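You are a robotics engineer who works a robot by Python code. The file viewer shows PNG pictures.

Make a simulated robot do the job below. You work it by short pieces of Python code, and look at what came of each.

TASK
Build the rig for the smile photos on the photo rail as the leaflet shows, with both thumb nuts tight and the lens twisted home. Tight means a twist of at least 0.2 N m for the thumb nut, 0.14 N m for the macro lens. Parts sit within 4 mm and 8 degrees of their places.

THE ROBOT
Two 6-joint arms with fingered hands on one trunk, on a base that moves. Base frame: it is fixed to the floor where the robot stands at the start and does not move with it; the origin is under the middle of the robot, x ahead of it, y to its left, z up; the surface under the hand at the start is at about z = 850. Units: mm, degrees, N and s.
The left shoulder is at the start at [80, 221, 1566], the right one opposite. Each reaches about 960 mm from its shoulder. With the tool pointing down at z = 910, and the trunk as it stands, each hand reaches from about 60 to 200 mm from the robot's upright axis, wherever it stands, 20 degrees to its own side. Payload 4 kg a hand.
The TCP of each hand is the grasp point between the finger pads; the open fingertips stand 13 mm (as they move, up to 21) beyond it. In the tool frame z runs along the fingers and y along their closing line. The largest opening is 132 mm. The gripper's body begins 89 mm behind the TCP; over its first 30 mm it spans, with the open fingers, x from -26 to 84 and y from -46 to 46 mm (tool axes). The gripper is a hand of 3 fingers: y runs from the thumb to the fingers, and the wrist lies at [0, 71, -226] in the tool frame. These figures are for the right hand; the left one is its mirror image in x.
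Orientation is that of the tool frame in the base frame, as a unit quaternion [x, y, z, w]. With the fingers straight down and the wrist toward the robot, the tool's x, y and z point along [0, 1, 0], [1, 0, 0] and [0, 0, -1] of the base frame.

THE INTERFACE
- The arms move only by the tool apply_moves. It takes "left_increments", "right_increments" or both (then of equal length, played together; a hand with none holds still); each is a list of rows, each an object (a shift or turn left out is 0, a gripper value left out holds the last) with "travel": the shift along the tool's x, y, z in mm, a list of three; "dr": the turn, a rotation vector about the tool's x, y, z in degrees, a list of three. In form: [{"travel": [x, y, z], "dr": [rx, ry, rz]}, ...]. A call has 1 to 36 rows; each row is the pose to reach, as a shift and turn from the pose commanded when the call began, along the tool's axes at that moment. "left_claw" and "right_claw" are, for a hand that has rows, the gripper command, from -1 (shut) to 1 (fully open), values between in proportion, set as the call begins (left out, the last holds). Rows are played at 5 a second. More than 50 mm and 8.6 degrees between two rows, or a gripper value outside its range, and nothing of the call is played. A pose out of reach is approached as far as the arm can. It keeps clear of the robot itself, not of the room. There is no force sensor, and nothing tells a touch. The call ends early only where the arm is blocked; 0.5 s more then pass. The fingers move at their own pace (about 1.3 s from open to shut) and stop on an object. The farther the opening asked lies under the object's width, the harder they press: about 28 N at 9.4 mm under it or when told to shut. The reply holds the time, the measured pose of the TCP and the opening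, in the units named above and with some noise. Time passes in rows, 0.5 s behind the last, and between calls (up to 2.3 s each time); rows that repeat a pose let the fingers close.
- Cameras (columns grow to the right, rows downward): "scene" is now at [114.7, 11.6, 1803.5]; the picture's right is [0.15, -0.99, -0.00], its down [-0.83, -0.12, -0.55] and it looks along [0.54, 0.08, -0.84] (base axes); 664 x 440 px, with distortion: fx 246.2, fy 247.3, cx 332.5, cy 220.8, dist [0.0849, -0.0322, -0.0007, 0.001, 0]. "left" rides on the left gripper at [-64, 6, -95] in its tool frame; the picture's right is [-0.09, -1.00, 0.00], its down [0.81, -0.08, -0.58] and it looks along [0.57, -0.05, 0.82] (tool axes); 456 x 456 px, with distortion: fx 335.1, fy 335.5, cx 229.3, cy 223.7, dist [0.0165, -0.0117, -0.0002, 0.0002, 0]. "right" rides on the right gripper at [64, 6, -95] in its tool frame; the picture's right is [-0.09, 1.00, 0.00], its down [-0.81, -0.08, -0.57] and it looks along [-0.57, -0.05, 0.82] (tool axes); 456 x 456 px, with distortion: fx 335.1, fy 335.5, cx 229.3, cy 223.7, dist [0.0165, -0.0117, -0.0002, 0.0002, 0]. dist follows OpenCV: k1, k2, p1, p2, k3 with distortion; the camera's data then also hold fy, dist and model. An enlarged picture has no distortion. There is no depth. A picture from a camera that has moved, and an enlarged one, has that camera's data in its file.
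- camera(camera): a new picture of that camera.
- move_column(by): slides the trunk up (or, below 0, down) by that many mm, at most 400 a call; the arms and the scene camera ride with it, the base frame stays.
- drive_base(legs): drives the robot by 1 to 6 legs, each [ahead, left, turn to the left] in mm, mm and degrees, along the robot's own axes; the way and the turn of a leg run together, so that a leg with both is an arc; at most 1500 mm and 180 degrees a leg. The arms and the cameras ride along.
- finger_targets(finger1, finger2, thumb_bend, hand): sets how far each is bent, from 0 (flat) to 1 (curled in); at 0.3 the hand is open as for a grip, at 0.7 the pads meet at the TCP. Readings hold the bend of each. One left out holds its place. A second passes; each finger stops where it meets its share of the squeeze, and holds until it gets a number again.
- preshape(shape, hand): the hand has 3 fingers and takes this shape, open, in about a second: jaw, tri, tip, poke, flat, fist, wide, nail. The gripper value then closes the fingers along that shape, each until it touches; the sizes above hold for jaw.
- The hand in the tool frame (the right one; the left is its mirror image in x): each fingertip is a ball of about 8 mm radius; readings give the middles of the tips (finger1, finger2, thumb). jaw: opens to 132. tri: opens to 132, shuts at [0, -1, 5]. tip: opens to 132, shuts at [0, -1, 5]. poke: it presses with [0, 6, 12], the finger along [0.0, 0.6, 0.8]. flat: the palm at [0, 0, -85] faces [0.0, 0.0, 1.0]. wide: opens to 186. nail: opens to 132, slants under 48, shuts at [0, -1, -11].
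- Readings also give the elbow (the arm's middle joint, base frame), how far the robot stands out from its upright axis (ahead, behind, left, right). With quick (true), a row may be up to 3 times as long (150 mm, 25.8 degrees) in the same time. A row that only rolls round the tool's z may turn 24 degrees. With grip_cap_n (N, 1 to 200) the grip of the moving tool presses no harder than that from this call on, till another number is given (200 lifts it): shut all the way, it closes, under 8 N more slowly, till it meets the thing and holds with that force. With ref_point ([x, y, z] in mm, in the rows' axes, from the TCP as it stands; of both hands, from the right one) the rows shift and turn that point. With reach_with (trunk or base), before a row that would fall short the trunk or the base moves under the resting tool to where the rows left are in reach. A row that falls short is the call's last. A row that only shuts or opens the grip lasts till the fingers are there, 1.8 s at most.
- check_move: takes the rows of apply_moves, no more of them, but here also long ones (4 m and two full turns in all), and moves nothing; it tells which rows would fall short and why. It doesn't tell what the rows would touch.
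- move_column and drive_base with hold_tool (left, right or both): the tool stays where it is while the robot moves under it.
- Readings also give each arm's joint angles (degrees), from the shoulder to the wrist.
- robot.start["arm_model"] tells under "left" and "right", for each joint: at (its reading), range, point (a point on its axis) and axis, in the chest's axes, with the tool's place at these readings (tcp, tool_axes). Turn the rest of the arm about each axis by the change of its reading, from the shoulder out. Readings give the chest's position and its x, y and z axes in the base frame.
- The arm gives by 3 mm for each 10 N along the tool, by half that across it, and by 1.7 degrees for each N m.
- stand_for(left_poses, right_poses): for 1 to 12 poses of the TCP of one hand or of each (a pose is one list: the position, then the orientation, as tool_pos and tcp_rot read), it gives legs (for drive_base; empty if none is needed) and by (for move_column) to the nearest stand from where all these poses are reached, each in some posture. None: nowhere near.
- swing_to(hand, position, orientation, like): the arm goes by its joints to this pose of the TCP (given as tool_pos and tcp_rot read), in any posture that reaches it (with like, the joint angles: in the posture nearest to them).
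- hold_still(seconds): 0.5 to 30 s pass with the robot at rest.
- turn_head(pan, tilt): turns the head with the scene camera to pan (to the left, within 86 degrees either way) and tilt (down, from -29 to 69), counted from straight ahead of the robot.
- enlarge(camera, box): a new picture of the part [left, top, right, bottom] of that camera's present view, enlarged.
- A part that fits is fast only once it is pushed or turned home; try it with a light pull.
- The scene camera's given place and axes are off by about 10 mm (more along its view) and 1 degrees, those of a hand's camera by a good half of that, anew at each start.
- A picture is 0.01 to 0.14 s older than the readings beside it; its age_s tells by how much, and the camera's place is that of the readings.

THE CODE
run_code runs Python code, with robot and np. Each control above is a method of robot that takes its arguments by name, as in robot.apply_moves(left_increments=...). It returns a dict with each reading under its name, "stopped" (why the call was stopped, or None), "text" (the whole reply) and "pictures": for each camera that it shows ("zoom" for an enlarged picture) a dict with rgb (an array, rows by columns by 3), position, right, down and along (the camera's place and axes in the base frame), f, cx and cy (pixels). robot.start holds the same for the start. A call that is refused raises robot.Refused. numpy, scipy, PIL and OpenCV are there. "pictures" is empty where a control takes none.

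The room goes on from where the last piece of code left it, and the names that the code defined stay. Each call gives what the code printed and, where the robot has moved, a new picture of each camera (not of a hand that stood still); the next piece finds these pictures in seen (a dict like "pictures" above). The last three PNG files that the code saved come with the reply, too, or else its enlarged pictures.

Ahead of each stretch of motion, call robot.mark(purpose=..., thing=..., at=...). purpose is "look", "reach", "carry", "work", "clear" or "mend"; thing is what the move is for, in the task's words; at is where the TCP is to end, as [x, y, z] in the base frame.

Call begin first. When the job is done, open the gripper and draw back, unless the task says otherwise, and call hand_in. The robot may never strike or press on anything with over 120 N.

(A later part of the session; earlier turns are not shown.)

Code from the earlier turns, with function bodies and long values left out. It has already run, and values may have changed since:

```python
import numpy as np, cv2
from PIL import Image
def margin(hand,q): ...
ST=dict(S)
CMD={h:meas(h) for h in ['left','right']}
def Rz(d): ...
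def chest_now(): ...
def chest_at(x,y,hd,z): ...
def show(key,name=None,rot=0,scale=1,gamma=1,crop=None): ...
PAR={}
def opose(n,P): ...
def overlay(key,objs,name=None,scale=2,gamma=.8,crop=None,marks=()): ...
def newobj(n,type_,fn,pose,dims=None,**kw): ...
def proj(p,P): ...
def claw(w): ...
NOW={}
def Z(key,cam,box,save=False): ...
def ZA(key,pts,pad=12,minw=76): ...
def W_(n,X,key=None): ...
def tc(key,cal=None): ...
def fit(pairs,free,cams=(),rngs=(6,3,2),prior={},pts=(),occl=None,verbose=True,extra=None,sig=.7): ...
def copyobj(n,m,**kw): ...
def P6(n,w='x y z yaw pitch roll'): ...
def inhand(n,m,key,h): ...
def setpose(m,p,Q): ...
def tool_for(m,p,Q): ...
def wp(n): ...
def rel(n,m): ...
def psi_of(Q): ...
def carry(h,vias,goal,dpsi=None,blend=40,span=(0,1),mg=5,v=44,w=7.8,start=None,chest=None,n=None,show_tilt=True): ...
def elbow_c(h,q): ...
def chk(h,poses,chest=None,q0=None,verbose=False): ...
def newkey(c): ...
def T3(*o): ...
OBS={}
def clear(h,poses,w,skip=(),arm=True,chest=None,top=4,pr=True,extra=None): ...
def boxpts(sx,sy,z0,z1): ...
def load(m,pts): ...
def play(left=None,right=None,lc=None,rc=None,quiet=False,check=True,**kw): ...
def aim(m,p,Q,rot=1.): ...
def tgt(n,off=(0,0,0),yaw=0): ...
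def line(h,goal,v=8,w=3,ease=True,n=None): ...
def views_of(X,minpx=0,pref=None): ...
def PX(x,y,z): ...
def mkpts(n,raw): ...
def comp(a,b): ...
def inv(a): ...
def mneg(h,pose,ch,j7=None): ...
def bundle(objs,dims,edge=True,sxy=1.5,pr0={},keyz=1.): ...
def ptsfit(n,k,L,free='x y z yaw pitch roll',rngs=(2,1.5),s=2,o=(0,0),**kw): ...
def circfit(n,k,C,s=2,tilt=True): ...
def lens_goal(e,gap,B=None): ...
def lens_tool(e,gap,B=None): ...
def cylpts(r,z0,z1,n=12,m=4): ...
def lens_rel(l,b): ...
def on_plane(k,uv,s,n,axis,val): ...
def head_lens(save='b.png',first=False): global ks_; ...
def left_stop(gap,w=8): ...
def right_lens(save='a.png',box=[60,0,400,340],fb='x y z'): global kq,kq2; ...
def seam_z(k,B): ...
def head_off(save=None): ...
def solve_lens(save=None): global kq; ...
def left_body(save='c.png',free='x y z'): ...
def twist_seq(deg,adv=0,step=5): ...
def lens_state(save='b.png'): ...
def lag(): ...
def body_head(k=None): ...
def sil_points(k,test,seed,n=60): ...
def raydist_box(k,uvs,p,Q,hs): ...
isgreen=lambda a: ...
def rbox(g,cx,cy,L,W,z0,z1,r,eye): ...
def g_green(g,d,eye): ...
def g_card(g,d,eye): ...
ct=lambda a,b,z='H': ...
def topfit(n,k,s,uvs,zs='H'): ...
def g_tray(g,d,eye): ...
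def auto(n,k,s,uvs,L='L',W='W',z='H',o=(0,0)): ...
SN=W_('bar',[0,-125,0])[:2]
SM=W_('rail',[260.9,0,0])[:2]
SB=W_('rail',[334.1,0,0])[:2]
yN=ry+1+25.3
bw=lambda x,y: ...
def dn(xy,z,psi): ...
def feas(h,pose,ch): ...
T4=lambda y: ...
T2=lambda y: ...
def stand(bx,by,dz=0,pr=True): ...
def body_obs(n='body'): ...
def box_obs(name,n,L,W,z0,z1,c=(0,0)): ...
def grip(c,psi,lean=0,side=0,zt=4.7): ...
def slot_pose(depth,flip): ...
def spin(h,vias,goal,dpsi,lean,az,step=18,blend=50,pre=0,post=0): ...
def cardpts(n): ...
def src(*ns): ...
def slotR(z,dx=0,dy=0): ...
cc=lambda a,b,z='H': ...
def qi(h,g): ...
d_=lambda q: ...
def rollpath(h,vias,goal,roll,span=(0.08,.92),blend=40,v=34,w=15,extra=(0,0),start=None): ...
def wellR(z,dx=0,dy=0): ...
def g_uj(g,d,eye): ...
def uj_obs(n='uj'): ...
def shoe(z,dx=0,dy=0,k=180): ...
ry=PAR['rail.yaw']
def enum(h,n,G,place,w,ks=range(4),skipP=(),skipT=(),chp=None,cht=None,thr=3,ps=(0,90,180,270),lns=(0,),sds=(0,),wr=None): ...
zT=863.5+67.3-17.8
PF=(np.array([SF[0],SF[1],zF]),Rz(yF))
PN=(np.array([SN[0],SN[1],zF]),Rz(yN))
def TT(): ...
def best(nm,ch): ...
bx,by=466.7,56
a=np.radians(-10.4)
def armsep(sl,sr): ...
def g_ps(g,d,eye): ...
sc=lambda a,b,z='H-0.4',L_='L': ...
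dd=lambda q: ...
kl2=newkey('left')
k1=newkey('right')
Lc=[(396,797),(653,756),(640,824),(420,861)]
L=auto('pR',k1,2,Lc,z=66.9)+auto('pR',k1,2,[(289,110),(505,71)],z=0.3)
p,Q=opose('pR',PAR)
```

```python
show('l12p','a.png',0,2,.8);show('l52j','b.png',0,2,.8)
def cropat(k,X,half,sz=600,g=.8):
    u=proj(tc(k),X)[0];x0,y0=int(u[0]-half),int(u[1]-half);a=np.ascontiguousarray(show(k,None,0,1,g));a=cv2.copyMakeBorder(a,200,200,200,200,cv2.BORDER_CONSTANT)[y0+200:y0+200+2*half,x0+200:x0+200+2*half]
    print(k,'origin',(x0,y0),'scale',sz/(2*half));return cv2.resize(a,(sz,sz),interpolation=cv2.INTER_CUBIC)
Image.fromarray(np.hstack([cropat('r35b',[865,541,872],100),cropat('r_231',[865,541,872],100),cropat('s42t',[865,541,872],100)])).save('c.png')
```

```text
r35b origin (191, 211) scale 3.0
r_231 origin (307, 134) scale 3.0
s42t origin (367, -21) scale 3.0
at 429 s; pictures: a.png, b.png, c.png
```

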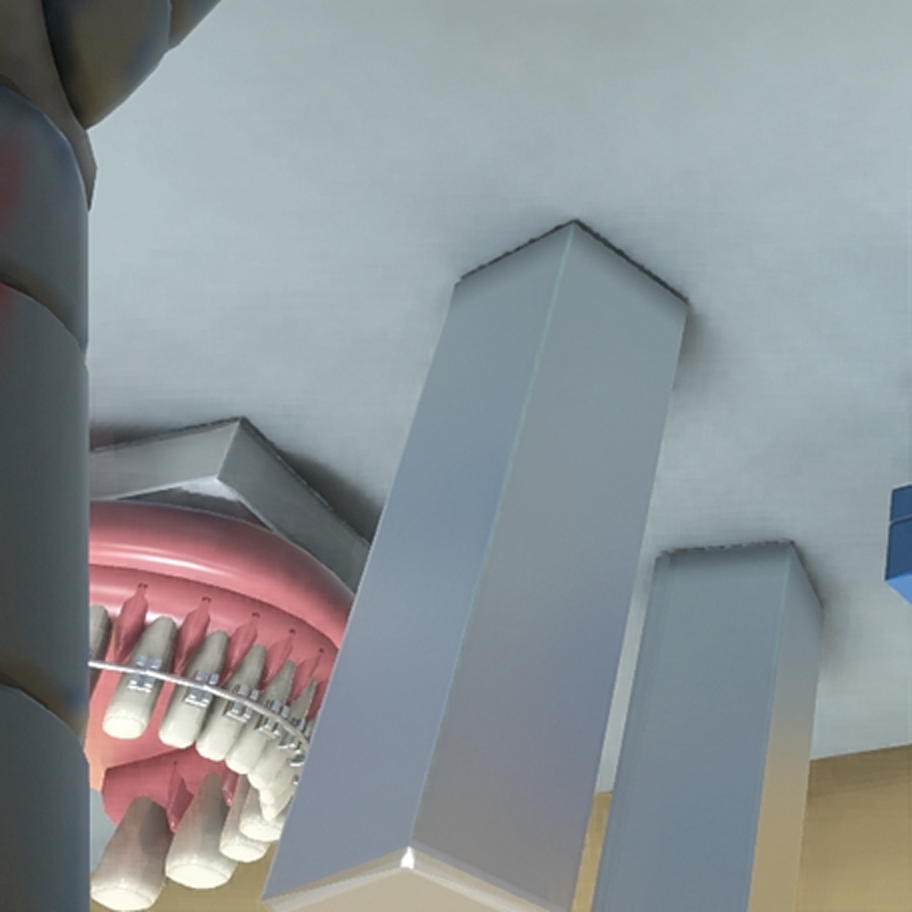

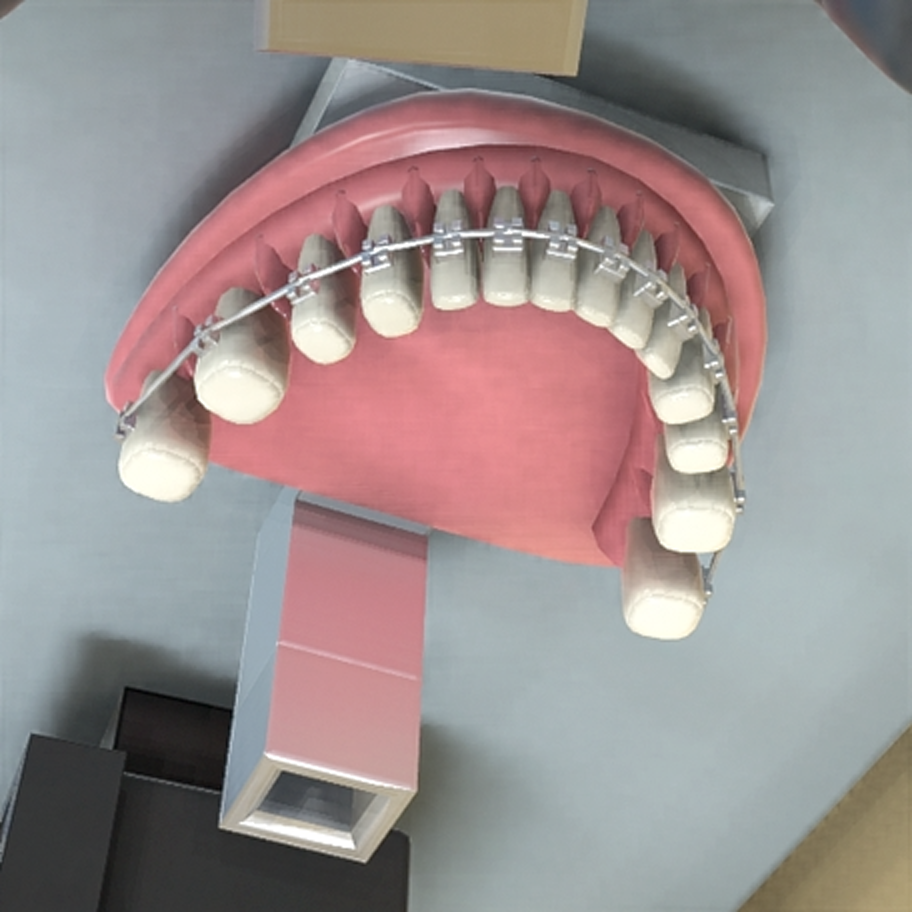

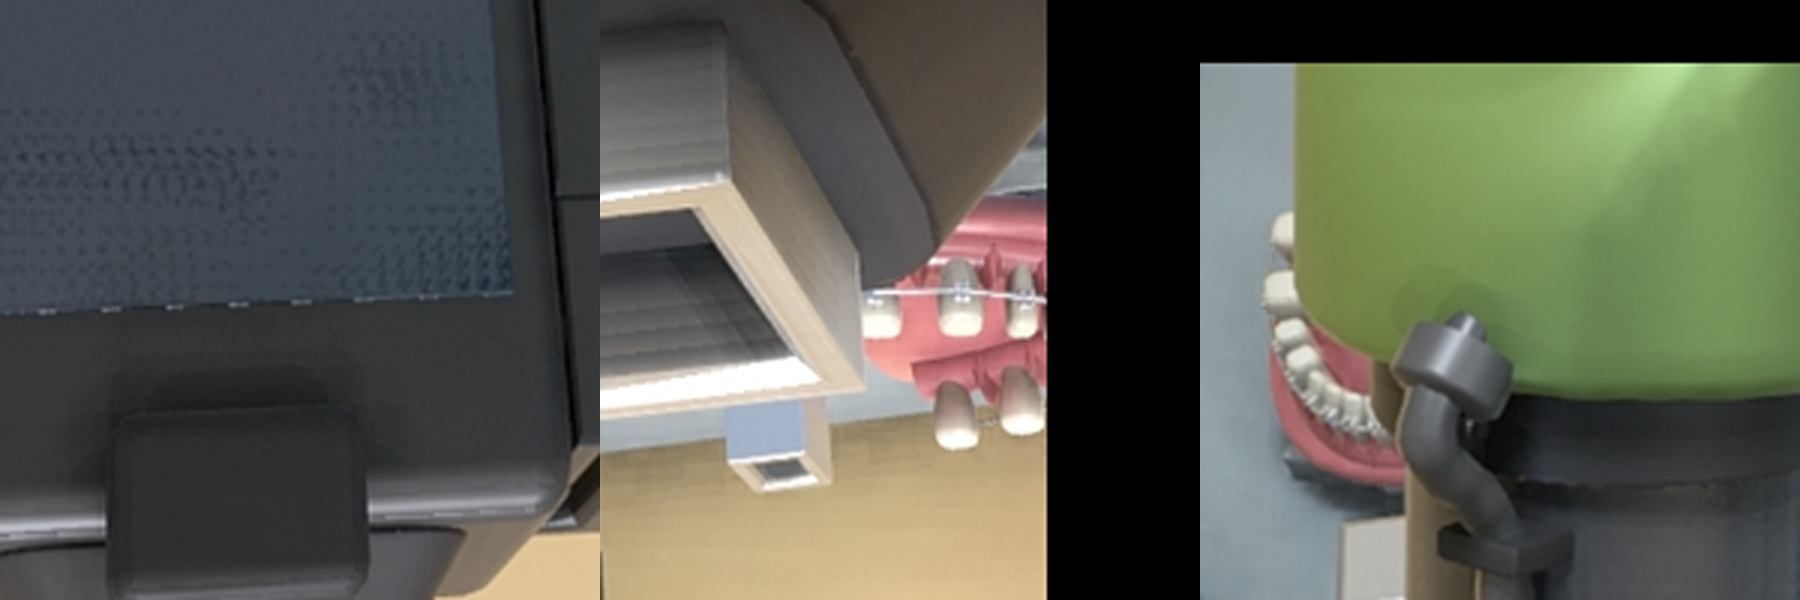

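```python
def g_lj(g,d,eye):
    g.box(0,0,d('P'),d('P'),0,d('PH'));g.box(d('sx'),0,d('sL'),d('sW'),d('sz0'),d('sH'));g.loop(g.rect(d('sx'),0,d('sL'),d('sW'),d('zs'),0))
newobj('lj','lj',g_lj,[850,540,850.3,12],dict(P=47,PH=8,sx=46,sL=15,sW=15,sz0=9,sH=47,zs=31,zt=14))
pl=lambda a,b,z:PX('%d*P/2'%a,'%d*P/2'%b,z);sk=lambda a,b,z='sH':PX('sx+%d*sL/2'%a,'%d*sW/2'%b,z)
raw={'l46j':(2,(0,0),[(pl(-1,-1,0),348,68),(pl(-1,-1,'PH'),340,101),(pl(-1,1,0),739,217),(pl(-1,1,'PH'),741,252),(sk(-1,-1),266,753),(sk(-1,1),406,793),(sk(1,1),358,877),(sk(1,-1),221,836),(sk(-1,-1,'zs'),276,668),(sk(-1,1,'zs'),411,708),(sk(-1,-1,'zt'),293,557),(sk(-1,1,'zt'),418,597)]),
'l52j':(2,(0,0),[(pl(-1,1,0),767,157),(pl(-1,1,'PH'),775,204),(sk(-1,-1),266,753),(sk(-1,1),418,790),(sk(1,1),366,864),(sk(1,-1),217,827),(sk(-1,-1,'zs'),277,643),(sk(-1,1,'zs'),418,678)]),
'l6j':(2,(0,0),[(pl(-1,-1,0),312,89),(pl(-1,-1,'PH'),327,94),(sk(-1,-1),359,713),(sk(-1,1),493,737),(sk(1,1),443,845),(sk(1,-1),316,822),(sk(-1,-1,'zs'),330,670),(sk(-1,1,'zs'),454,691),(sk(1,-1,'sz0'),243,698)]),
'l40j':(2,(0,0),[(sk(1,-1),431,356),(sk(-1,-1),494,376),(sk(-1,1),510,412),(sk(1,1),447,392),(sk(1,-1,'zs'),453,306),(sk(-1,-1,'zs'),516,323),(sk(1,-1,'sz0'),498,211),(pl(-1,-1,0),832,223),(pl(-1,-1,'PH'),822,252)]),
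'l12p':(2,(0,0),[(pl(-1,-1,0),242,418),(pl(-1,-1,'PH'),218,478)])}
bundle({'lj':raw},['P','PH','sx','sL','sW','sz0','sH','zs','zt'],edge=False)
ol=[(500,72),(440,80),(380,110),(330,150),(280,202),(230,270),(180,355),(150,430),(134,485),(137,515),(150,535),(185,558),(290,580),(420,605),(520,620),(580,622),(620,607),(636,588),(718,380),(724,260),(712,195),(680,135),(630,100),(570,80)]
O=np.array([on_plane('l6j',u,2,'lj@l6j',2,15) for u in ol]);print(O[:,:2].round(1).tolist());LJO=O[:,:2]
overlay('l46j',['lj@l46j'],'a.png',2,marks=W_('lj@l46j',O));overlay('l40j',['lj@l40j'],'b.png',2,marks=W_('lj@l40j',O))
print(T3(('l6j',2,(230,472)),('l46j',2,(170,480)),('l40j',2,(592,300))),T3(('l6j',2,(678,556)),('l46j',2,(638,636)),('l40j',2,(637,422))))
```

```text
{'P': 48.5, 'PH': 7.8, 'sx': 40.9, 'sL': 14.7, 'sW': 16.6, 'sz0': 8.7, 'sH': 46.6, 'zs': 33.4, 'zt': 14.0}
lj [859.5 554.5 850.3 -11.6]
   lj@l46j [860.3 554.4 850.3 -11.6] max pt err 1.2
   lj@l52j [859.4 553.7 850.  -11.7] max pt err 1.6
   lj@l6j [860.3 555.5 850.6 -11.6] max pt err 1.3
   lj@l40j [861.  555.1 851.4 -11.5] max pt err 1.2
   lj@l12p [859.3 554.7 850.3 -11.6] max pt err 1.1
[[-30.5, -8.4], [-28.5, -14.7], [-24.5, -20.2], [-19.6, -24.2], [-13.3, -27.9], [-5.2, -31.1], [5.1, -33.8], [14.3, -34.5], [21.2, -34.3], [24.8, -32.7], [26.9, -30.3], [29.0, -24.8], [29.2, -10.3], [29.2, 7.8], [28.7, 21.8], [27.4, 29.7], [24.5, 34.0], [21.8, 34.9], [-4.5, 32.4], [-17.2, 26.2], [-23.4, 21.3], [-28.5, 14.6], [-30.7, 7.3], [-31.3, -0.3]]
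(array([867.3, 524.3, 883.9]), [0.3, 0.7, 0.8]) (array([878.4, 579. , 884. ]), [0.9, 0.5, 0.9])
at 429 s; pictures: a.png, b.png
```

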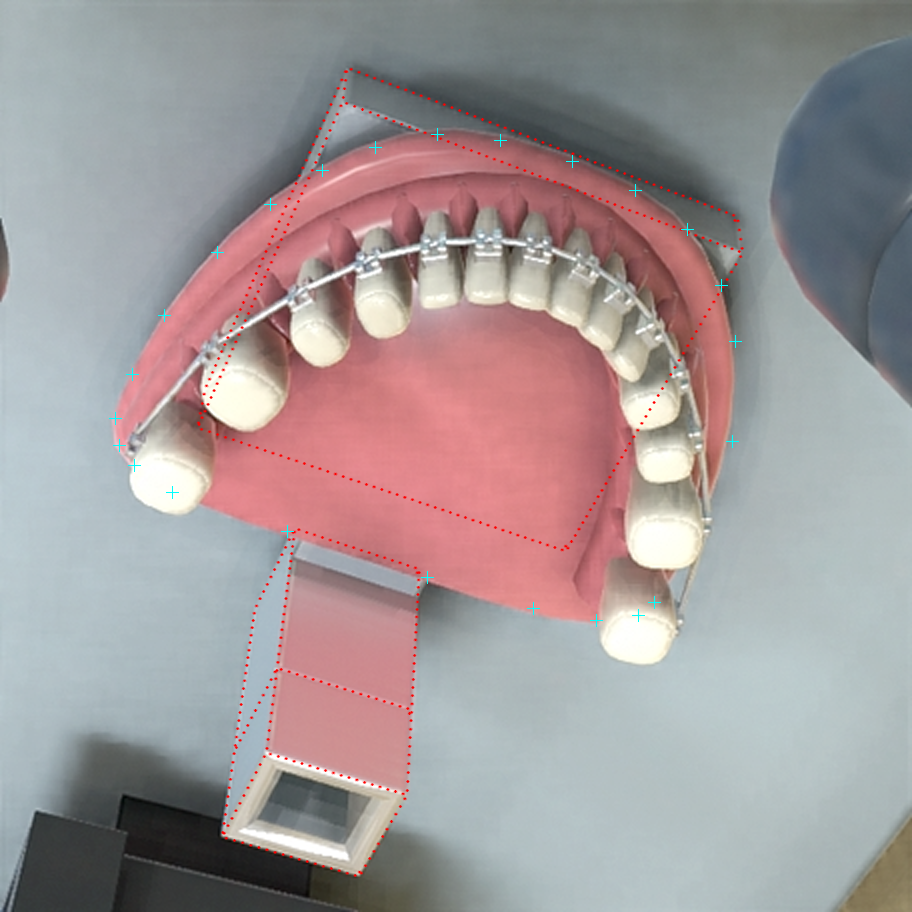

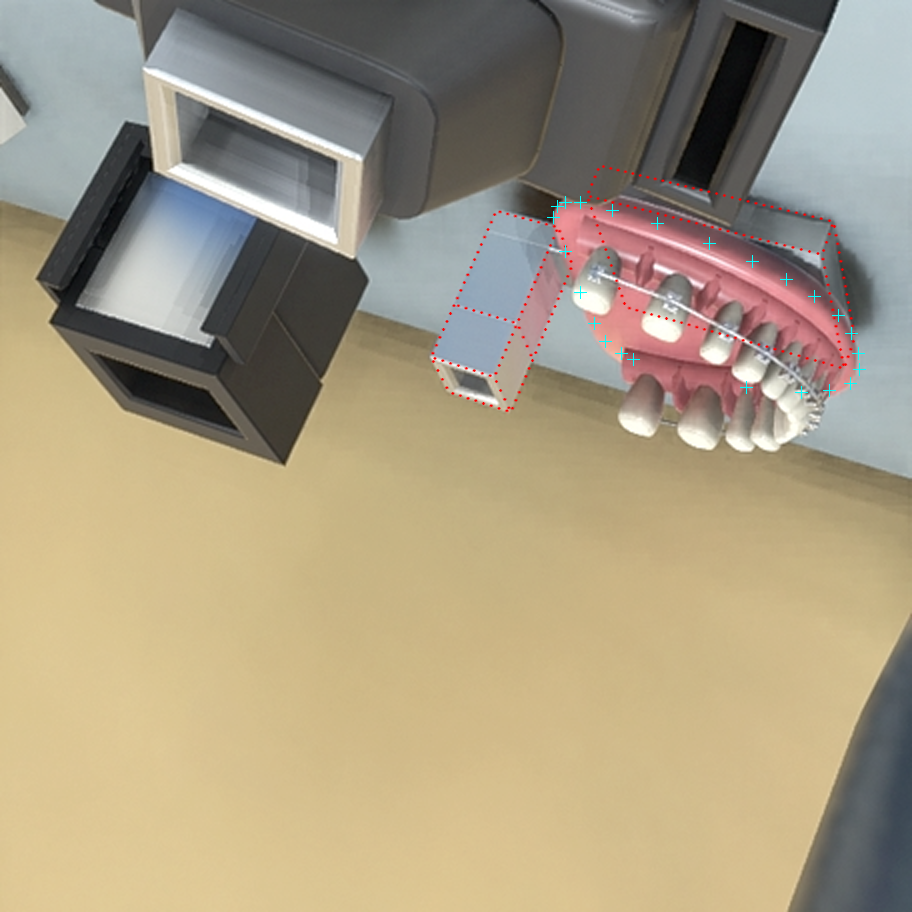

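```python
def lj_obs(n='lj'):
    box_obs('ljaw',n,38,70,0,21,(10.5,0));box_obs('ljaw2',n,16,60,0,21,(-14,0));box_obs('ljaw3',n,12,42,0,21,(-25.5,0));box_obs('ljaw4',n,49,49,0,8);box_obs('ljaw5',n,30,66,0,34,(4,0));box_obs('ljaw6',n,18,46,0,34,(-19,0));box_obs('ljaw7',n,15,17,8,47,(41,0))
PAR['lj.x']=860;lj_obs()
GB=grip([0,0,53],270,-38,-4);gB=comp(wp('pB'),GB);preB=(gB[0]-gB[1][:,2]*30+[0,0,12],gB[1])
print(qi('left',gB),qi('left',preB));clear('left',[gB],40,skip=('postB','table'))
q0=CMD['left'][0]
sl=carry('left',[q0+[25,15,40],[880,330,1020],preB[0]+[15,-60,30]],preB,blend=60,span=(.25,.95))
okl=chk('left',sl);cl=clear('left',sl,42)
newobj('sM','ps',g_ps,[SM[0],SM[1],864.5,ry+180],None)
gM=tool_for('pR',*tgt('sM',(0,0,20.2+14)));print(qi('right',gM))
p0=CMD['right'][0];ld=load('pR',boxpts(19.8,19.8,0,67.3))
sr=carry('right',[p0+[0,3,55],gM[0]+[8,-18,12]],gM,dpsi=64,blend=30,span=(.12,.95),v=26,w=6,mg=3)
okr=chk('right',sr);cr=clear('right',sr[1:],19,extra=ld);print(len(sl),len(sr))
sr2=[CMD['right']]*3+sr;sr2+=[sr2[-1]]*(len(sl)-len(sr2));print(armsep(sl+[sl[-1]]*(len(sr2)-len(sl)),sr2))
```

```text
([46.0, 8.0, 0.0, 67.0, -53.0, -67.0, -142.0], 30.0) ([44.0, 8.0, 0.0, 73.0, -51.0, -72.0, -146.0], 26.0)
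clear left [('wallL', (23.9, 't1', 0)), ('ljaw6', (29.7, 'f1', 0)), ('ljaw3', (35.6, 'f0', 0)), ('tray', (36.4, 'f0', 0))]
left rows 15 min margin 22 at 0 max step 9 elbow 231 minJ4 73 end q [  43.9    7.9    0.    72.6  -50.8  -71.9 -146.1]
clear left [('postB', (20.7, 't0', 14)), ('wallL', (24.6, 't1', 14)), ('postF', (29.3, 'f0', 0)), ('body', (39.7, 'f1', 4))]
([-75.0, -44.0, 0.0, 115.0, -35.0, -102.0, 5.0], 12.7)
right rows 14 min margin 9 at 1 max step 12 elbow 236 minJ4 96 end q [ -75.7  -44.     0.   115.4  -34.5 -103.     5.1]
clear right [('g_ms', (13.7, 'load', 12)), ('g_slot', (20.1, 'load', 4)), ('table', (33.5, 'load', 0)), ('g_rail', (35.2, 'load', 12))]
15 14
[122, 163, 203, 235, 259, 292, 304, 302, 292, 278, 272, 274, 289, 301, 309, 311, 306]
at 429 s; pictures: none, as the robot has not moved
```

```python
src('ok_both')
robot.mark(purpose='carry',thing='second post to the model socket (left hand reaches for the third post)',at=[float(x) for x in gM[0]-[0,0,33]])
play(left=sl,right=sr,lc=claw(42))
k1=newkey('right');ZA(k1,np.vstack([W_('sM',boxpts(30,30,0,24)),W_('pR',boxpts(20,20,0,67))]),pad=12);overlay(k1,['sM','pR'],'a.png',2,.6)
k2=newkey('right');ZA(k2,np.vstack([W_('sM',boxpts(30,30,0,24)),W_('pR',boxpts(20,20,0,5))]),pad=10);show(k2,'b.png',0,2,.55)
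kl=newkey('left');ZA(kl,W_('pB',boxpts(20,20,0,67)),pad=18);overlay(kl,['pB'],'c.png',2)
```

```text
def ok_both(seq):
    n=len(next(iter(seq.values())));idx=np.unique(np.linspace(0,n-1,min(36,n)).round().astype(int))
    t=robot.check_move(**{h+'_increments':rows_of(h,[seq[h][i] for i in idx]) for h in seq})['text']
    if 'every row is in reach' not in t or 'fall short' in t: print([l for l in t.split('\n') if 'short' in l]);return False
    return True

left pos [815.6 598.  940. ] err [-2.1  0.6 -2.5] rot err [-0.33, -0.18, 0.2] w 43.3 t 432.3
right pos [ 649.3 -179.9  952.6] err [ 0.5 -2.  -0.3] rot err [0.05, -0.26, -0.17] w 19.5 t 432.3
at 432 s; pictures: scene, right, left, a.png, b.png, c.png
```

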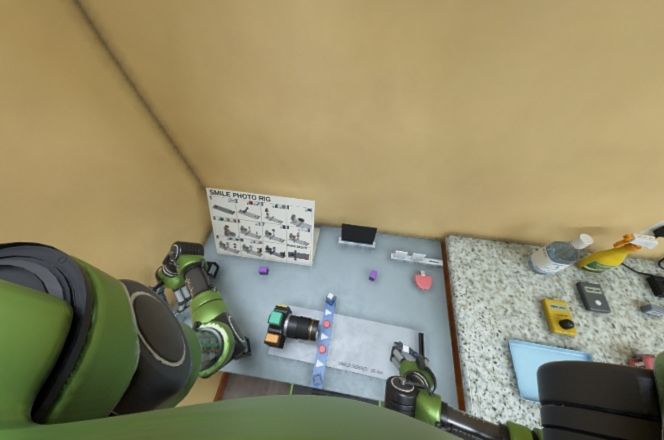

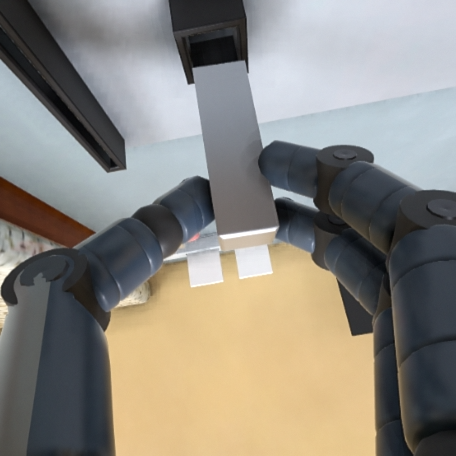

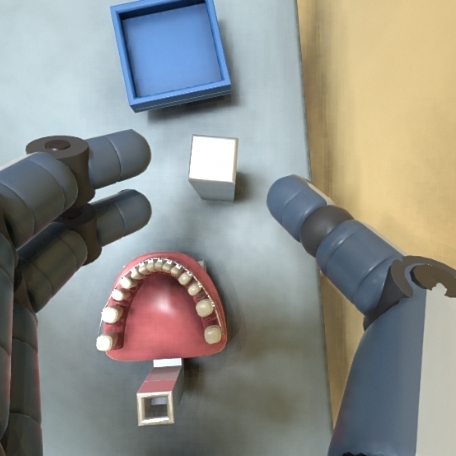

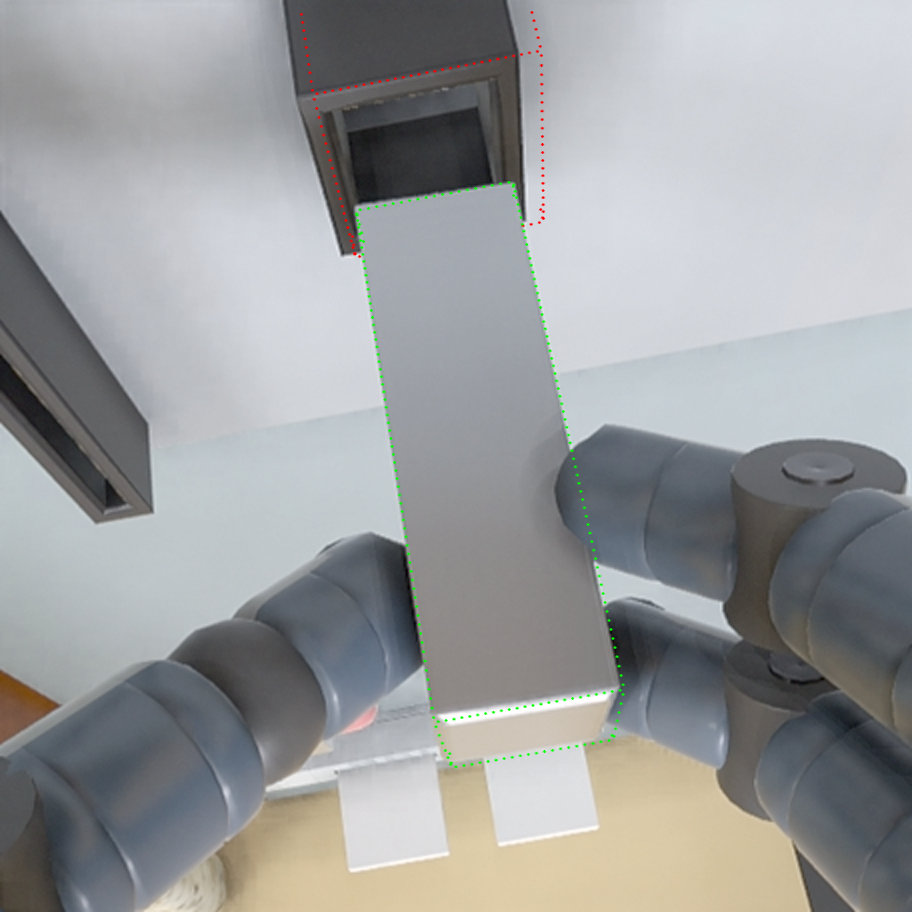

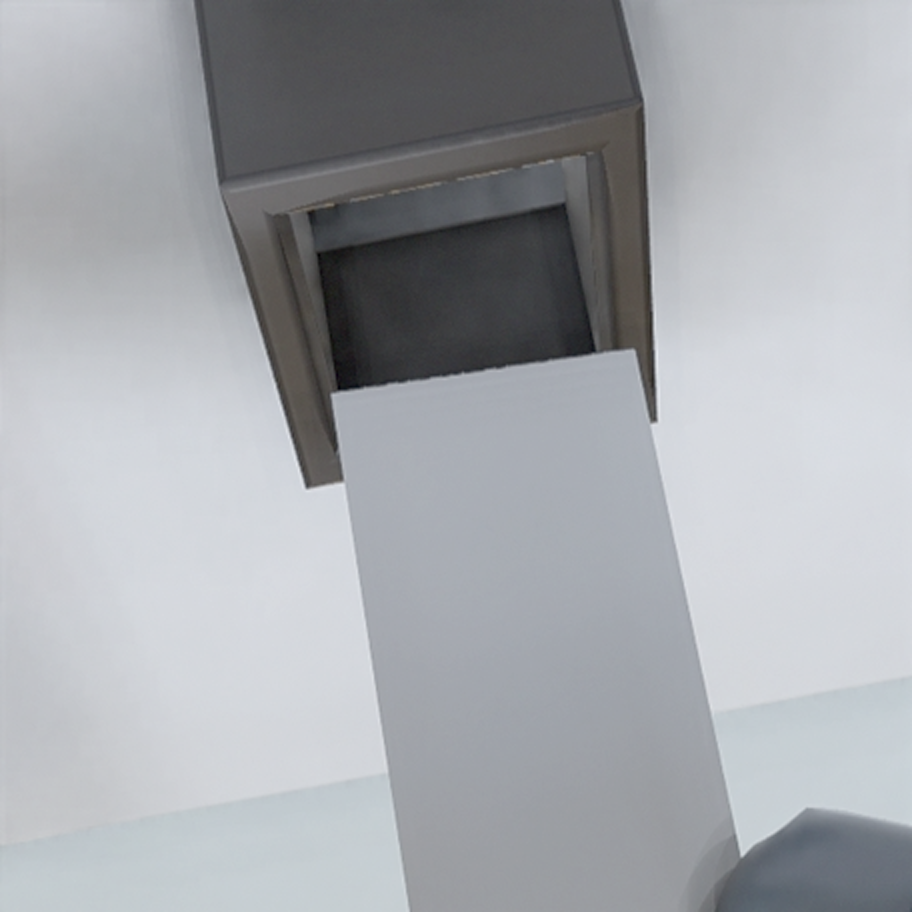

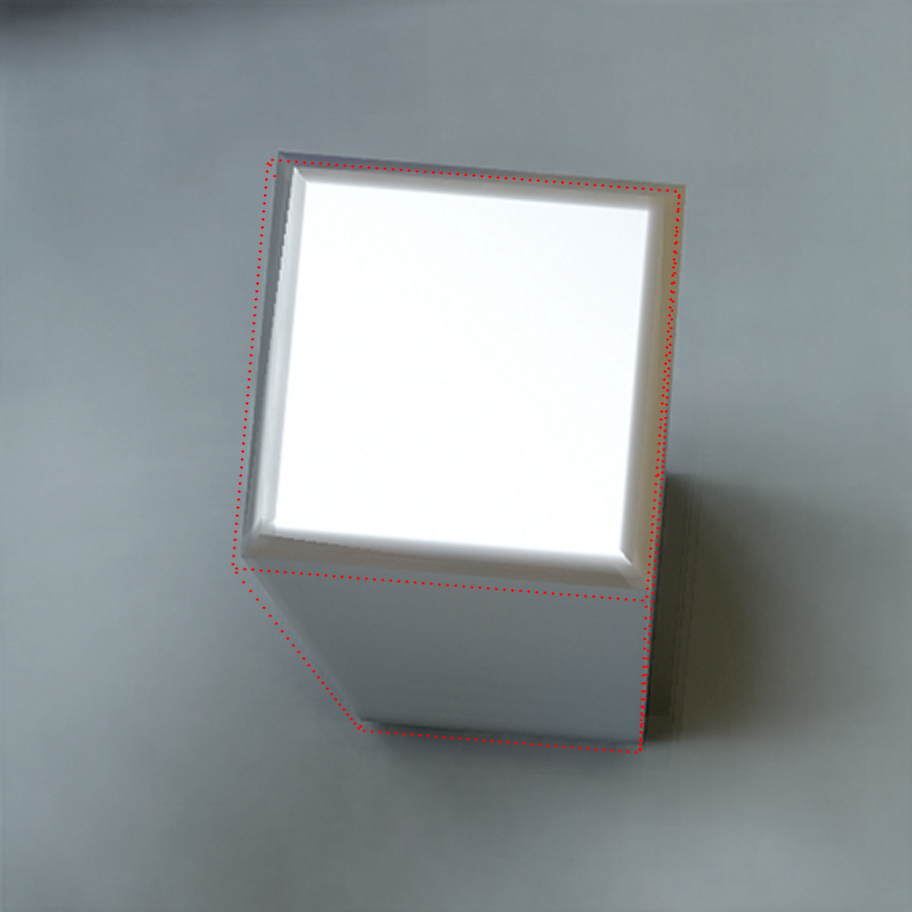

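```python
Z('l53','left',[0,0,456,456]);Z('l53t','left',[95,0,245,150]);Z('l53j','left',[70,240,270,440])
Lc=auto('pB',kl,2,[(277,151),(686,185),(652,590),(241,559)],z=66.9)+auto('pB',kl,2,[(362,720),(643,742)],z=0.3)
ptsfit('pB',kl,Lc,free='x y z yaw',rngs=None,prior={'pB.z':1.5},verbose=2)
# right: socket and post
print(proj(tc(k2),W_('sM',[[a_*14.3,b_*14.3,20] for a_ in (1,-1) for b_ in (1,-1)]))*2+.5)
Ls=auto('sM',k2,2,[(218,187),(643,100),(657,421),(305,489)],L='L',W='L',z=19.8)
ptsfit('sM',k2,Ls,free='x y z yaw',rngs=None,prior={'sM.yaw':.7},verbose=2)
La=auto('pR',k1,2,[(434,718),(617,688),(610,738),(452,765)],z=66.9);Lb=auto('pR',k2,2,[(331,393),(635,349)],z=.3)
fit([],P6('pR'),pts=mkpts('pR',{k1:(2,(0,0),La),k2:(2,(0,0),Lb)}),prior={'pR.x':1,'pR.z':1,'pR.y':2,'pR.yaw':2,'pR.pitch':2,'pR.roll':2},verbose=2);print(rel('pR','sM'))
overlay(k2,['sM','pR'],'b.png',2,.55)
for back in (0,60,100,140):
    c_=chest_at(bx-back*np.cos(a),by-back*np.sin(a),-10.4,1584);print('== back',back)
    for nm,n,gs,pls in (('pB','pB',[(p_,l,s) for p_ in (270,) for l in (-42,-46) for s in (-4,0)]+[(p_,l,0) for p_ in (0,270) for l in (38,)],[(np.array([SN[0],SN[1],871.5]),Rz(yN+90*k)) for k in range(4)]),('F','flF',[(p_,l,s) for p_ in (90,270) for l in (15,25,35) for s in (0,)],[PF]),('N','flN',[(p_,l,0) for p_ in (90,270) for l in (15,25,35)],[PN])):
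        out=[]
        for p_,l,s in gs:
            G=grip([0,0,53] if nm=='pB' else [-3,0,57],p_,l,s);f=feas('left',comp(wp(n),G),c_)
            f2=[(round(feas('left',comp(P,G),c_)),round(psi_of(comp(P,G)[1]))) for P in pls];f2=[x for x in f2 if x[0]>-3]
            if f2 and f>-3: out.append(((p_,l,s),round(f),f2))
        print(nm,out)
```

```text
pB.x=796.46(0.14)  pB.y=603.46(0.07)  pB.z=849.78(0.58)  pB.yaw=-20.13(0.27)
[[684.3  94.4]
 [688.6 419.9]
 [251.2 177.7]
 [331.8 487. ]]
sM.x=650.15(0.63)  sM.y=-178.80(0.16)  sM.z=862.87(0.68)  sM.yaw=77.84(0.31)
pR.x=31.99(0.17)  pR.y=-4.09(0.18)  pR.z=43.52(0.42)  pR.yaw=86.98(0.52)  pR.pitch=-5.21(0.53)  pR.roll=-143.59(0.65)
(array([ 0.6,  1. , 35.5]), array([-1.4, -0.3,  0.4]))
== back 0
pB [((0, 38, 0), 16, [(0, 14), (27, 104)]), ((270, 38, 0), 16, [(0, 14), (27, 104)])]
F [((270, 15, 0), 47, [(2, 143)]), ((270, 25, 0), 33, [(10, 143)])]
N []
== back 60
pB [((270, -42, -4), 37, [(-1, -166), (3, 14)]), ((270, -42, 0), 39, [(-2, -166), (1, 14)]), ((270, -46, -4), 30, [(-2, -166)]), ((0, 38, 0), 29, [(20, 104)]), ((270, 38, 0), 6, [(20, 104)])]
F [((270, 15, 0), 36, [(5, 143)]), ((270, 25, 0), 13, [(11, 143)])]
N []
== back 100
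pB [((270, -42, -4), 25, [(3, -166), (7, 14), (6, 104)]), ((270, -42, 0), 27, [(2, -166), (6, 14), (3, 104)]), ((270, -46, -4), 11, [(2, -166), (2, 14), (2, 104)]), ((270, -46, 0), 14, [(1, -166), (1, 14), (0, 104)]), ((0, 38, 0), 29, [(18, 104), (21, -166)]), ((270, 38, 0), -1, [(21, -166), (18, 104)])]
F [((270, 15, 0), 24, [(7, 143)])]
N []
== back 140
pB [((0, 38, 0), 27, [(18, 104), (23, -166)])]
F []
N []
at 432 s; pictures: b.png
```

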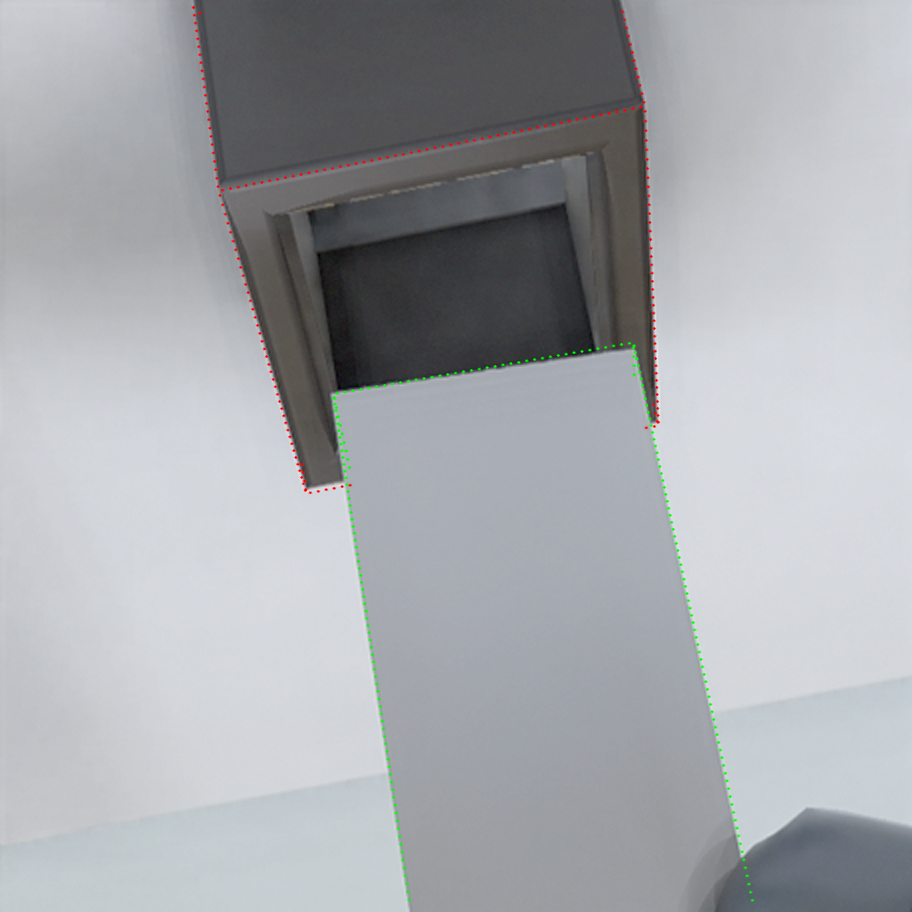

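```python
ch=chest_now()
for ln in (-38,-40,-42):
  for sd in (-4,-8):
    G=grip([0,0,53],270,ln,sd);out=[]
    for z in (871.5,905):
        gp=comp((np.array([SN[0],SN[1],z]),Rz(yN+180)),G);q=mneg('left',gp,ch);E=elbow_c('left',q);out.append((np.round(q).tolist(),round(margin('left',q)),round(np.hypot(max(E[0]+40,0),E[1]))))
    print(ln,sd,out)
for sd in (-10,0,10):
    G=grip([0,0,53],270,38,sd);out=[]
    for z in (871.5,905):
        gp=comp((np.array([SN[0],SN[1],z]),Rz(yN+180)),G);q=mneg('left',gp,ch);E=elbow_c('left',q);out.append((np.round(q).tolist(),round(margin('left',q)),round(np.hypot(max(E[0]+40,0),E[1]))))
    print(38,sd,qi('left',comp(wp('pB'),G)),out)
```

```text
-38 -4 [([-1.0, -48.0, 0.0, 110.0, 43.0, -90.0, -2.0], 18, 227), ([-1.0, -51.0, 0.0, 117.0, 43.0, -93.0, 1.0], 15, 227)]
-38 -8 [([-19.0, -50.0, 0.0, 111.0, 48.0, -75.0, 7.0], 16, 306), ([-19.0, -53.0, 0.0, 118.0, 48.0, -78.0, 10.0], 13, 310)]
-40 -4 [([11.0, -48.0, 0.0, 109.0, 38.0, -96.0, -11.0], 18, 174), ([11.0, -51.0, 0.0, 116.0, 39.0, -99.0, -9.0], 15, 171)]
-40 -8 [([-0.0, -50.0, 0.0, 110.0, 43.0, -86.0, -7.0], 16, 221), ([-0.0, -53.0, 0.0, 117.0, 43.0, -89.0, -4.0], 13, 221)]
-42 -4 [([23.0, -48.0, 0.0, 108.0, 32.0, -102.0, -22.0], 13, 122), ([23.0, -51.0, 0.0, 115.0, 33.0, -106.0, -20.0], 9, 116)]
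-42 -8 [([22.0, -50.0, 0.0, 109.0, 32.0, -98.0, -24.0], 16, 121), ([23.0, -53.0, 0.0, 116.0, 32.0, -101.0, -22.0], 13, 116)]
38 -10 ([89.0, -0.0, 0.0, 77.0, 43.0, -52.0, 169.0], 3.0) [([-65.0, -11.0, 0.0, 92.0, 34.0, -111.0, 109.0], 4, 273), ([-65.0, -12.0, 0.0, 99.0, 35.0, -116.0, 113.0], -1, 278)]
38 0 ([89.0, -5.0, 0.0, 80.0, 52.0, -46.0, 157.0], 15.1) [([-58.0, -11.0, 0.0, 89.0, 40.0, -115.0, 102.0], 0, 267), ([-58.0, -12.0, 0.0, 96.0, 42.0, -119.0, 106.0], -4, 272)]
38 10 ([90.0, -8.0, 0.0, 81.0, 66.0, -40.0, 140.0], 16.6) [([-53.0, -9.0, 0.0, 85.0, 45.0, -120.0, 95.0], -5, 259), ([-53.0, -10.0, 0.0, 93.0, 48.0, -124.0, 100.0], -9, 264)]
at 432 s; pictures: none, as the robot has not moved
```

```python
def TT():
    T={}
    sq=lambda xy,z,y:[(np.array([xy[0],xy[1],z]),Rz(y+90*k)) for k in range(4)]
    def add(nm,hh,n,c,ps,lns,sds,pl): T[nm]=(hh,n,[((p,l,s),grip(c,p,l,s)) for p in ps for l in lns for s in sds],pl)
    add('pB-N','left','pB',[0,0,53],(270,),(-40,),(-4,),sq(SN,890,yN))
    add('flF','left','flF',[-3,0,57],(90,270),(0,15,25),(-8,0,8),[PF])
    add('flN','left','flN',[-3,0,57],(90,270),(-20,-10,0,15,25),(-8,0,8),[PN]);add('flN_R','right','flN',[-3,0,57],(90,270),(-40,-25,-10,0),(-8,0,8),[PN])
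    for nm,P in (('F',PF),('N',PN)):
        add('wh-'+nm,'right','wh1' if nm=='F' else 'wh2',[0,0,57],(0,180),(-25,-12,0,12),(0,),[comp(P,(np.array([22,0,40.]),Rz(a_))) for a_ in (0,180)])
        for hh,n in (('right','purR'),('left','purL')): add(n+'-'+nm,hh,n,[0,0,24],(0,180),(-40,40),(-6,0,6),[comp(P,(np.array([-3.3,0,66.]),Rz(a_))) for a_ in (90,270)])
    add('tray','left','tray',[0,0,24],(0,90,180,270),(20,30),(0,),sq(SM,zT+15,ry))
    add('lj','left','lj',[5,0,16],(90,270),(0,15,25),(0,),[(np.array([SM[0],SM[1],zT+32]),Rz(ry))])
    add('bd','right','bd',[0,0,148],(0,180),(-10,0,10),(0,),[(np.array([SB[0],SB[1],884.]),Rz(ry+a_)) for a_ in (0,180)])
    add('uj','right','uj',[-32,0,16],(90,270),(-25,-15,0),(0,),[(np.r_[W_('rail',[PAR['rail:mx']+41,0,0])[:2],zT+22+45],Rz(ry))])
    return T
T_=TT()
def best(nm,ch,chp=None):
    hh,n,gs,pl=T_[nm];b=(-99,-99,-99,None,None)
    for key,gl in gs:
        f=feas(hh,comp(wp(n),gl),chp or ch) if nm!='pB-N' else 30
        if f<=b[0]: continue
        for j,P in enumerate(pl):
            f2=feas(hh,comp(P,gl),ch)
            if min(f,f2)>b[0]: b=(min(f,f2),f,f2,key,j)
    return b
res=[]
for back in (70,100,125):
  for left in (-15,20,60):
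    for hd in (-20,-10.4,0):
      for dz in (0,50):
        c_=chest_at(bx-back*np.cos(a)-left*np.sin(a),by-back*np.sin(a)+left*np.cos(a),hd,1584-dz);B={nm:best(nm,c_)[0] for nm in T_}
        s=dict(pB=B['pB-N'],flF=B['flF'],flN=max(B['flN'],B['flN_R']),whF=B['wh-F'],whN=B['wh-N'],pur=max(min(B['purR-F'],B['purL-N']),min(B['purR-N'],B['purL-F'])),tray=B['tray'],lj=B['lj'],bd=B['bd'],uj=B['uj'])
        res.append((round(min(s.values()),1),back,left,hd,dz,{k:int(v) for k,v in s.items()}))
for r in sorted(res,key=lambda r:-r[0])[:12]: print(r)
```

```text
(7.2, 70, -15, 0, 0, {'pB': 12, 'flF': 14, 'flN': 10, 'whF': 13, 'whN': 19, 'pur': 13, 'tray': 21, 'lj': 17, 'bd': 12, 'uj': 7})
(6.5, 100, -15, -10.4, 50, {'pB': 6, 'flF': 15, 'flN': 6, 'whF': 7, 'whN': 9, 'pur': 12, 'tray': 25, 'lj': 21, 'bd': 9, 'uj': 6})
(5.6, 70, -15, 0, 50, {'pB': 7, 'flF': 14, 'flN': 11, 'whF': 5, 'whN': 13, 'pur': 11, 'tray': 22, 'lj': 17, 'bd': 5, 'uj': 5})
(4.7, 125, -15, -10.4, 50, {'pB': 16, 'flF': 11, 'flN': 9, 'whF': 11, 'whN': 7, 'pur': 12, 'tray': 28, 'lj': 19, 'bd': 9, 'uj': 4})
(4.0, 100, -15, 0, 0, {'pB': 11, 'flF': 4, 'flN': 12, 'whF': 16, 'whN': 16, 'pur': 17, 'tray': 23, 'lj': 15, 'bd': 10, 'uj': 4})
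(2.7, 100, -15, 0, 50, {'pB': 11, 'flF': 10, 'flN': 12, 'whF': 6, 'whN': 10, 'pur': 12, 'tray': 22, 'lj': 15, 'bd': 7, 'uj': 2})
(2.3, 125, -15, 0, 0, {'pB': 10, 'flF': 5, 'flN': 14, 'whF': 21, 'whN': 15, 'pur': 2, 'tray': 21, 'lj': 13, 'bd': 10, 'uj': 2})
(np.float64(1.2), 100, 60, -10.4, 50, {'pB': 27, 'flF': 4, 'flN': 12, 'whF': 18, 'whN': 10, 'pur': 8, 'tray': 23, 'lj': 10, 'bd': 9, 'uj': 1})
(1.2, 125, -15, 0, 50, {'pB': 4, 'flF': 11, 'flN': 14, 'whF': 8, 'whN': 8, 'pur': 14, 'tray': 27, 'lj': 14, 'bd': 10, 'uj': 1})
(0.5, 70, 60, -20, 50, {'pB': 18, 'flF': 4, 'flN': 7, 'whF': 18, 'whN': 10, 'pur': 9, 'tray': 12, 'lj': 10, 'bd': 10, 'uj': 0})
(-0.8, 70, -15, -10.4, 0, {'pB': 0, 'flF': 15, 'flN': 3, 'whF': 15, 'whN': 17, 'pur': 6, 'tray': 24, 'lj': 23, 'bd': 16, 'uj': 11})
(-2.9, 70, 20, -20, 50, {'pB': -2, 'flF': 12, 'flN': 5, 'whF': 12, 'whN': 10, 'pur': 9, 'tray': 16, 'lj': 16, 'bd': 11, 'uj': -2})
at 432 s; pictures: none, as the robot has not moved
```

```python
res=[]
for back in (60,75,90,105):
    for hd in (-6,-3,0,4):
        c_=chest_at(bx-back*np.cos(a),by-back*np.sin(a),hd,1584);B={nm:best(nm,c_)[0] for nm in T_}
        s=dict(pB=B['pB-N'],flF=B['flF'],flN=B['flN'],whF=B['wh-F'],whN=B['wh-N'],pur=max(min(B['purR-F'],B['purL-N']),min(B['purR-N'],B['purL-F'])),tray=B['tray'],lj=B['lj'],bd=B['bd'],uj=B['uj'])
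        res.append((round(min(v for k,v in s.items() if k!='uj'),1),back,hd,{k:int(v) for k,v in s.items()}))
for r in sorted(res,key=lambda r:-r[0])[:6]: print(r)
_,back,hd,_=sorted(res,key=lambda r:-r[0])[0];c_=chest_at(bx-back*np.cos(a),by-back*np.sin(a),hd,1584)
for nm in T_: print(nm,best(nm,c_))
print(ST.keys())
```

```text
(np.float64(10.5), 105, -3, {'pB': 14, 'flF': 13, 'flN': 11, 'whF': 20, 'whN': 16, 'pur': 13, 'tray': 27, 'lj': 14, 'bd': 10, 'uj': -1})
(10.0, 90, -3, {'pB': 15, 'flF': 12, 'flN': 10, 'whF': 18, 'whN': 15, 'pur': 16, 'tray': 23, 'lj': 15, 'bd': 10, 'uj': -1})
(9.1, 90, -6, {'pB': 15, 'flF': 12, 'flN': 9, 'whF': 18, 'whN': 15, 'pur': 14, 'tray': 24, 'lj': 16, 'bd': 13, 'uj': 0})
(8.6, 75, -3, {'pB': 16, 'flF': 11, 'flN': 8, 'whF': 16, 'whN': 17, 'pur': 14, 'tray': 20, 'lj': 16, 'bd': 10, 'uj': 0})
(7.7, 75, -6, {'pB': 16, 'flF': 12, 'flN': 7, 'whF': 16, 'whN': 16, 'pur': 13, 'tray': 21, 'lj': 17, 'bd': 13, 'uj': 1})
(7.2, 60, -3, {'pB': 17, 'flF': 11, 'flN': 7, 'whF': 15, 'whN': 18, 'pur': 13, 'tray': 21, 'lj': 17, 'bd': 11, 'uj': 0})
pB-N (14.731354016744362, 30, 14.731354016744362, (270, -40, -4), 2)
flF (13.082861173196477, np.float64(20.580955849166102), 13.082861173196477, (270, 15, 8), 0)
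flN (11.323014381189495, np.float64(14.174514838973701), 11.323014381189495, (270, -20, -8), 0)
flN_R (np.float64(11.648555378205637), np.float64(11.648555378205637), 17.75127180280643, (270, -40, -8), 0)
wh-F (20.537028387660826, 20.537028387660826, 27.06922532464114, (180, -25, 0), 1)
purR-F (np.float64(13.335868325231733), np.float64(13.335868325231733), 19.064471862002875, (0, 40, -6), 0)
purL-F (18.092258515841536, np.float64(33.9987218774916), 18.092258515841536, (180, 40, 6), 0)
wh-N (16.0760012881708, 16.0760012881708, 23.184026306389185, (180, -12, 0), 1)
purR-N (np.float64(10.011187519154475), np.float64(13.335868325231733), np.float64(10.011187519154475), (0, 40, -6), 1)
purL-N (17.58482704651062, np.float64(33.460018344152765), 17.58482704651062, (180, 40, -6), 0)
tray (np.float64(27.07925466507311), np.float64(30.48648734500697), np.float64(27.07925466507311), (180, 30, 0), 0)
lj (np.float64(14.380815053427577), np.float64(40.18232334741763), np.float64(14.380815053427577), (270, 25, 0), 0)
bd (np.float64(10.452176374989307), 18.526783734431717, np.float64(10.452176374989307), (180, 0, 0), 0)
uj (-1.6107697952082844, np.float64(14.005684684660139), -1.6107697952082844, (270, 0, 0), 0)
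dict_keys(['stopped', 'text', 'time_s', 'left_tool_pos', 'left_tcp_rot', 'left_gripper_width', 'left_shape', 'left_bend', 'left_fingertips', 'left_joint angles', 'left_elbow', 'right_tool_pos', 'right_tcp_rot', 'right_gripper_width', 'right_shape', 'right_bend', 'right_fingertips', 'right_joint angles', 'right_elbow', 'trunk travel left (down, up)', 'robot x, y, heading', 'stands out', 'chest position', 'chest axes', 'head pan, tilt', 'pictures', 'arm_model', "left joints allow a turn about the tool's z of", "right joints allow a turn about the tool's z of", 'left hand out of reach, approached as far as the arm can'])
at 432 s; pictures: none, as the robot has not moved
```

```python
GB=grip([0,0,53],270,-40,-4);gB=comp(wp('pB'),GB);box_obs('postB','pB',19.8,19.8,0,67.3)
g=aim('pR',*tgt('sM',(0,0,23.4)),rot=.8)
sl=line('left',(gB[0]+[.8,0,1.],gB[1]),v=12);sr=line('right',g,n=len(sl));chk('right',sr);chk('left',sl);clear('left',sl,43,skip=('table',))
play(left=sl,right=sr)
print(rel('pR','sM'),NOW['left'][0]-gB[0])
k2=newkey('right');ZA(k2,W_('sM',boxpts(30,30,10,26)),pad=10);overlay(k2,['sM','pR'],'a.png',2,.55)
kl=newkey('left');ZA(kl,W_('pB',boxpts(20,20,0,67)),pad=22);overlay(kl,['pB'],'b.png',2)
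```

```text
right rows 5 min margin 12 at 0 max step 1 elbow 448 minJ4 113 end q [ -76.1  -43.5    0.   112.8  -34.9 -101.2    5.7]
left rows 5 min margin 26 at 0 max step 2 elbow 335 minJ4 64 end q [  45.1    8.8    0.    64.3  -54.3  -67.4 -141.6]
clear left [('postB', (10.7, 'f0', 3)), ('wallL', (22.9, 't1', 4)), ('ljaw6', (29.6, 'f1', 4)), ('ljaw3', (36.1, 'f0', 4))]
left pos [798.2 601.5 904.1] err [-2.  -1.2 -3.3] rot err [-0.02, 0.08, 0.04] w 43.3 t 434.6
right pos [ 649.8 -177.9  941.2] err [0.3 0.5 0.5] rot err [0.37, -0.25, 0.21] w 19.2 t 434.6
(array([ 2.7,  0.8, 24.2]), array([ 0.1, -0.4,  0.1])) [-1.2 -1.2 -2.3]
at 435 s; pictures: scene, right, left, a.png, b.png
```

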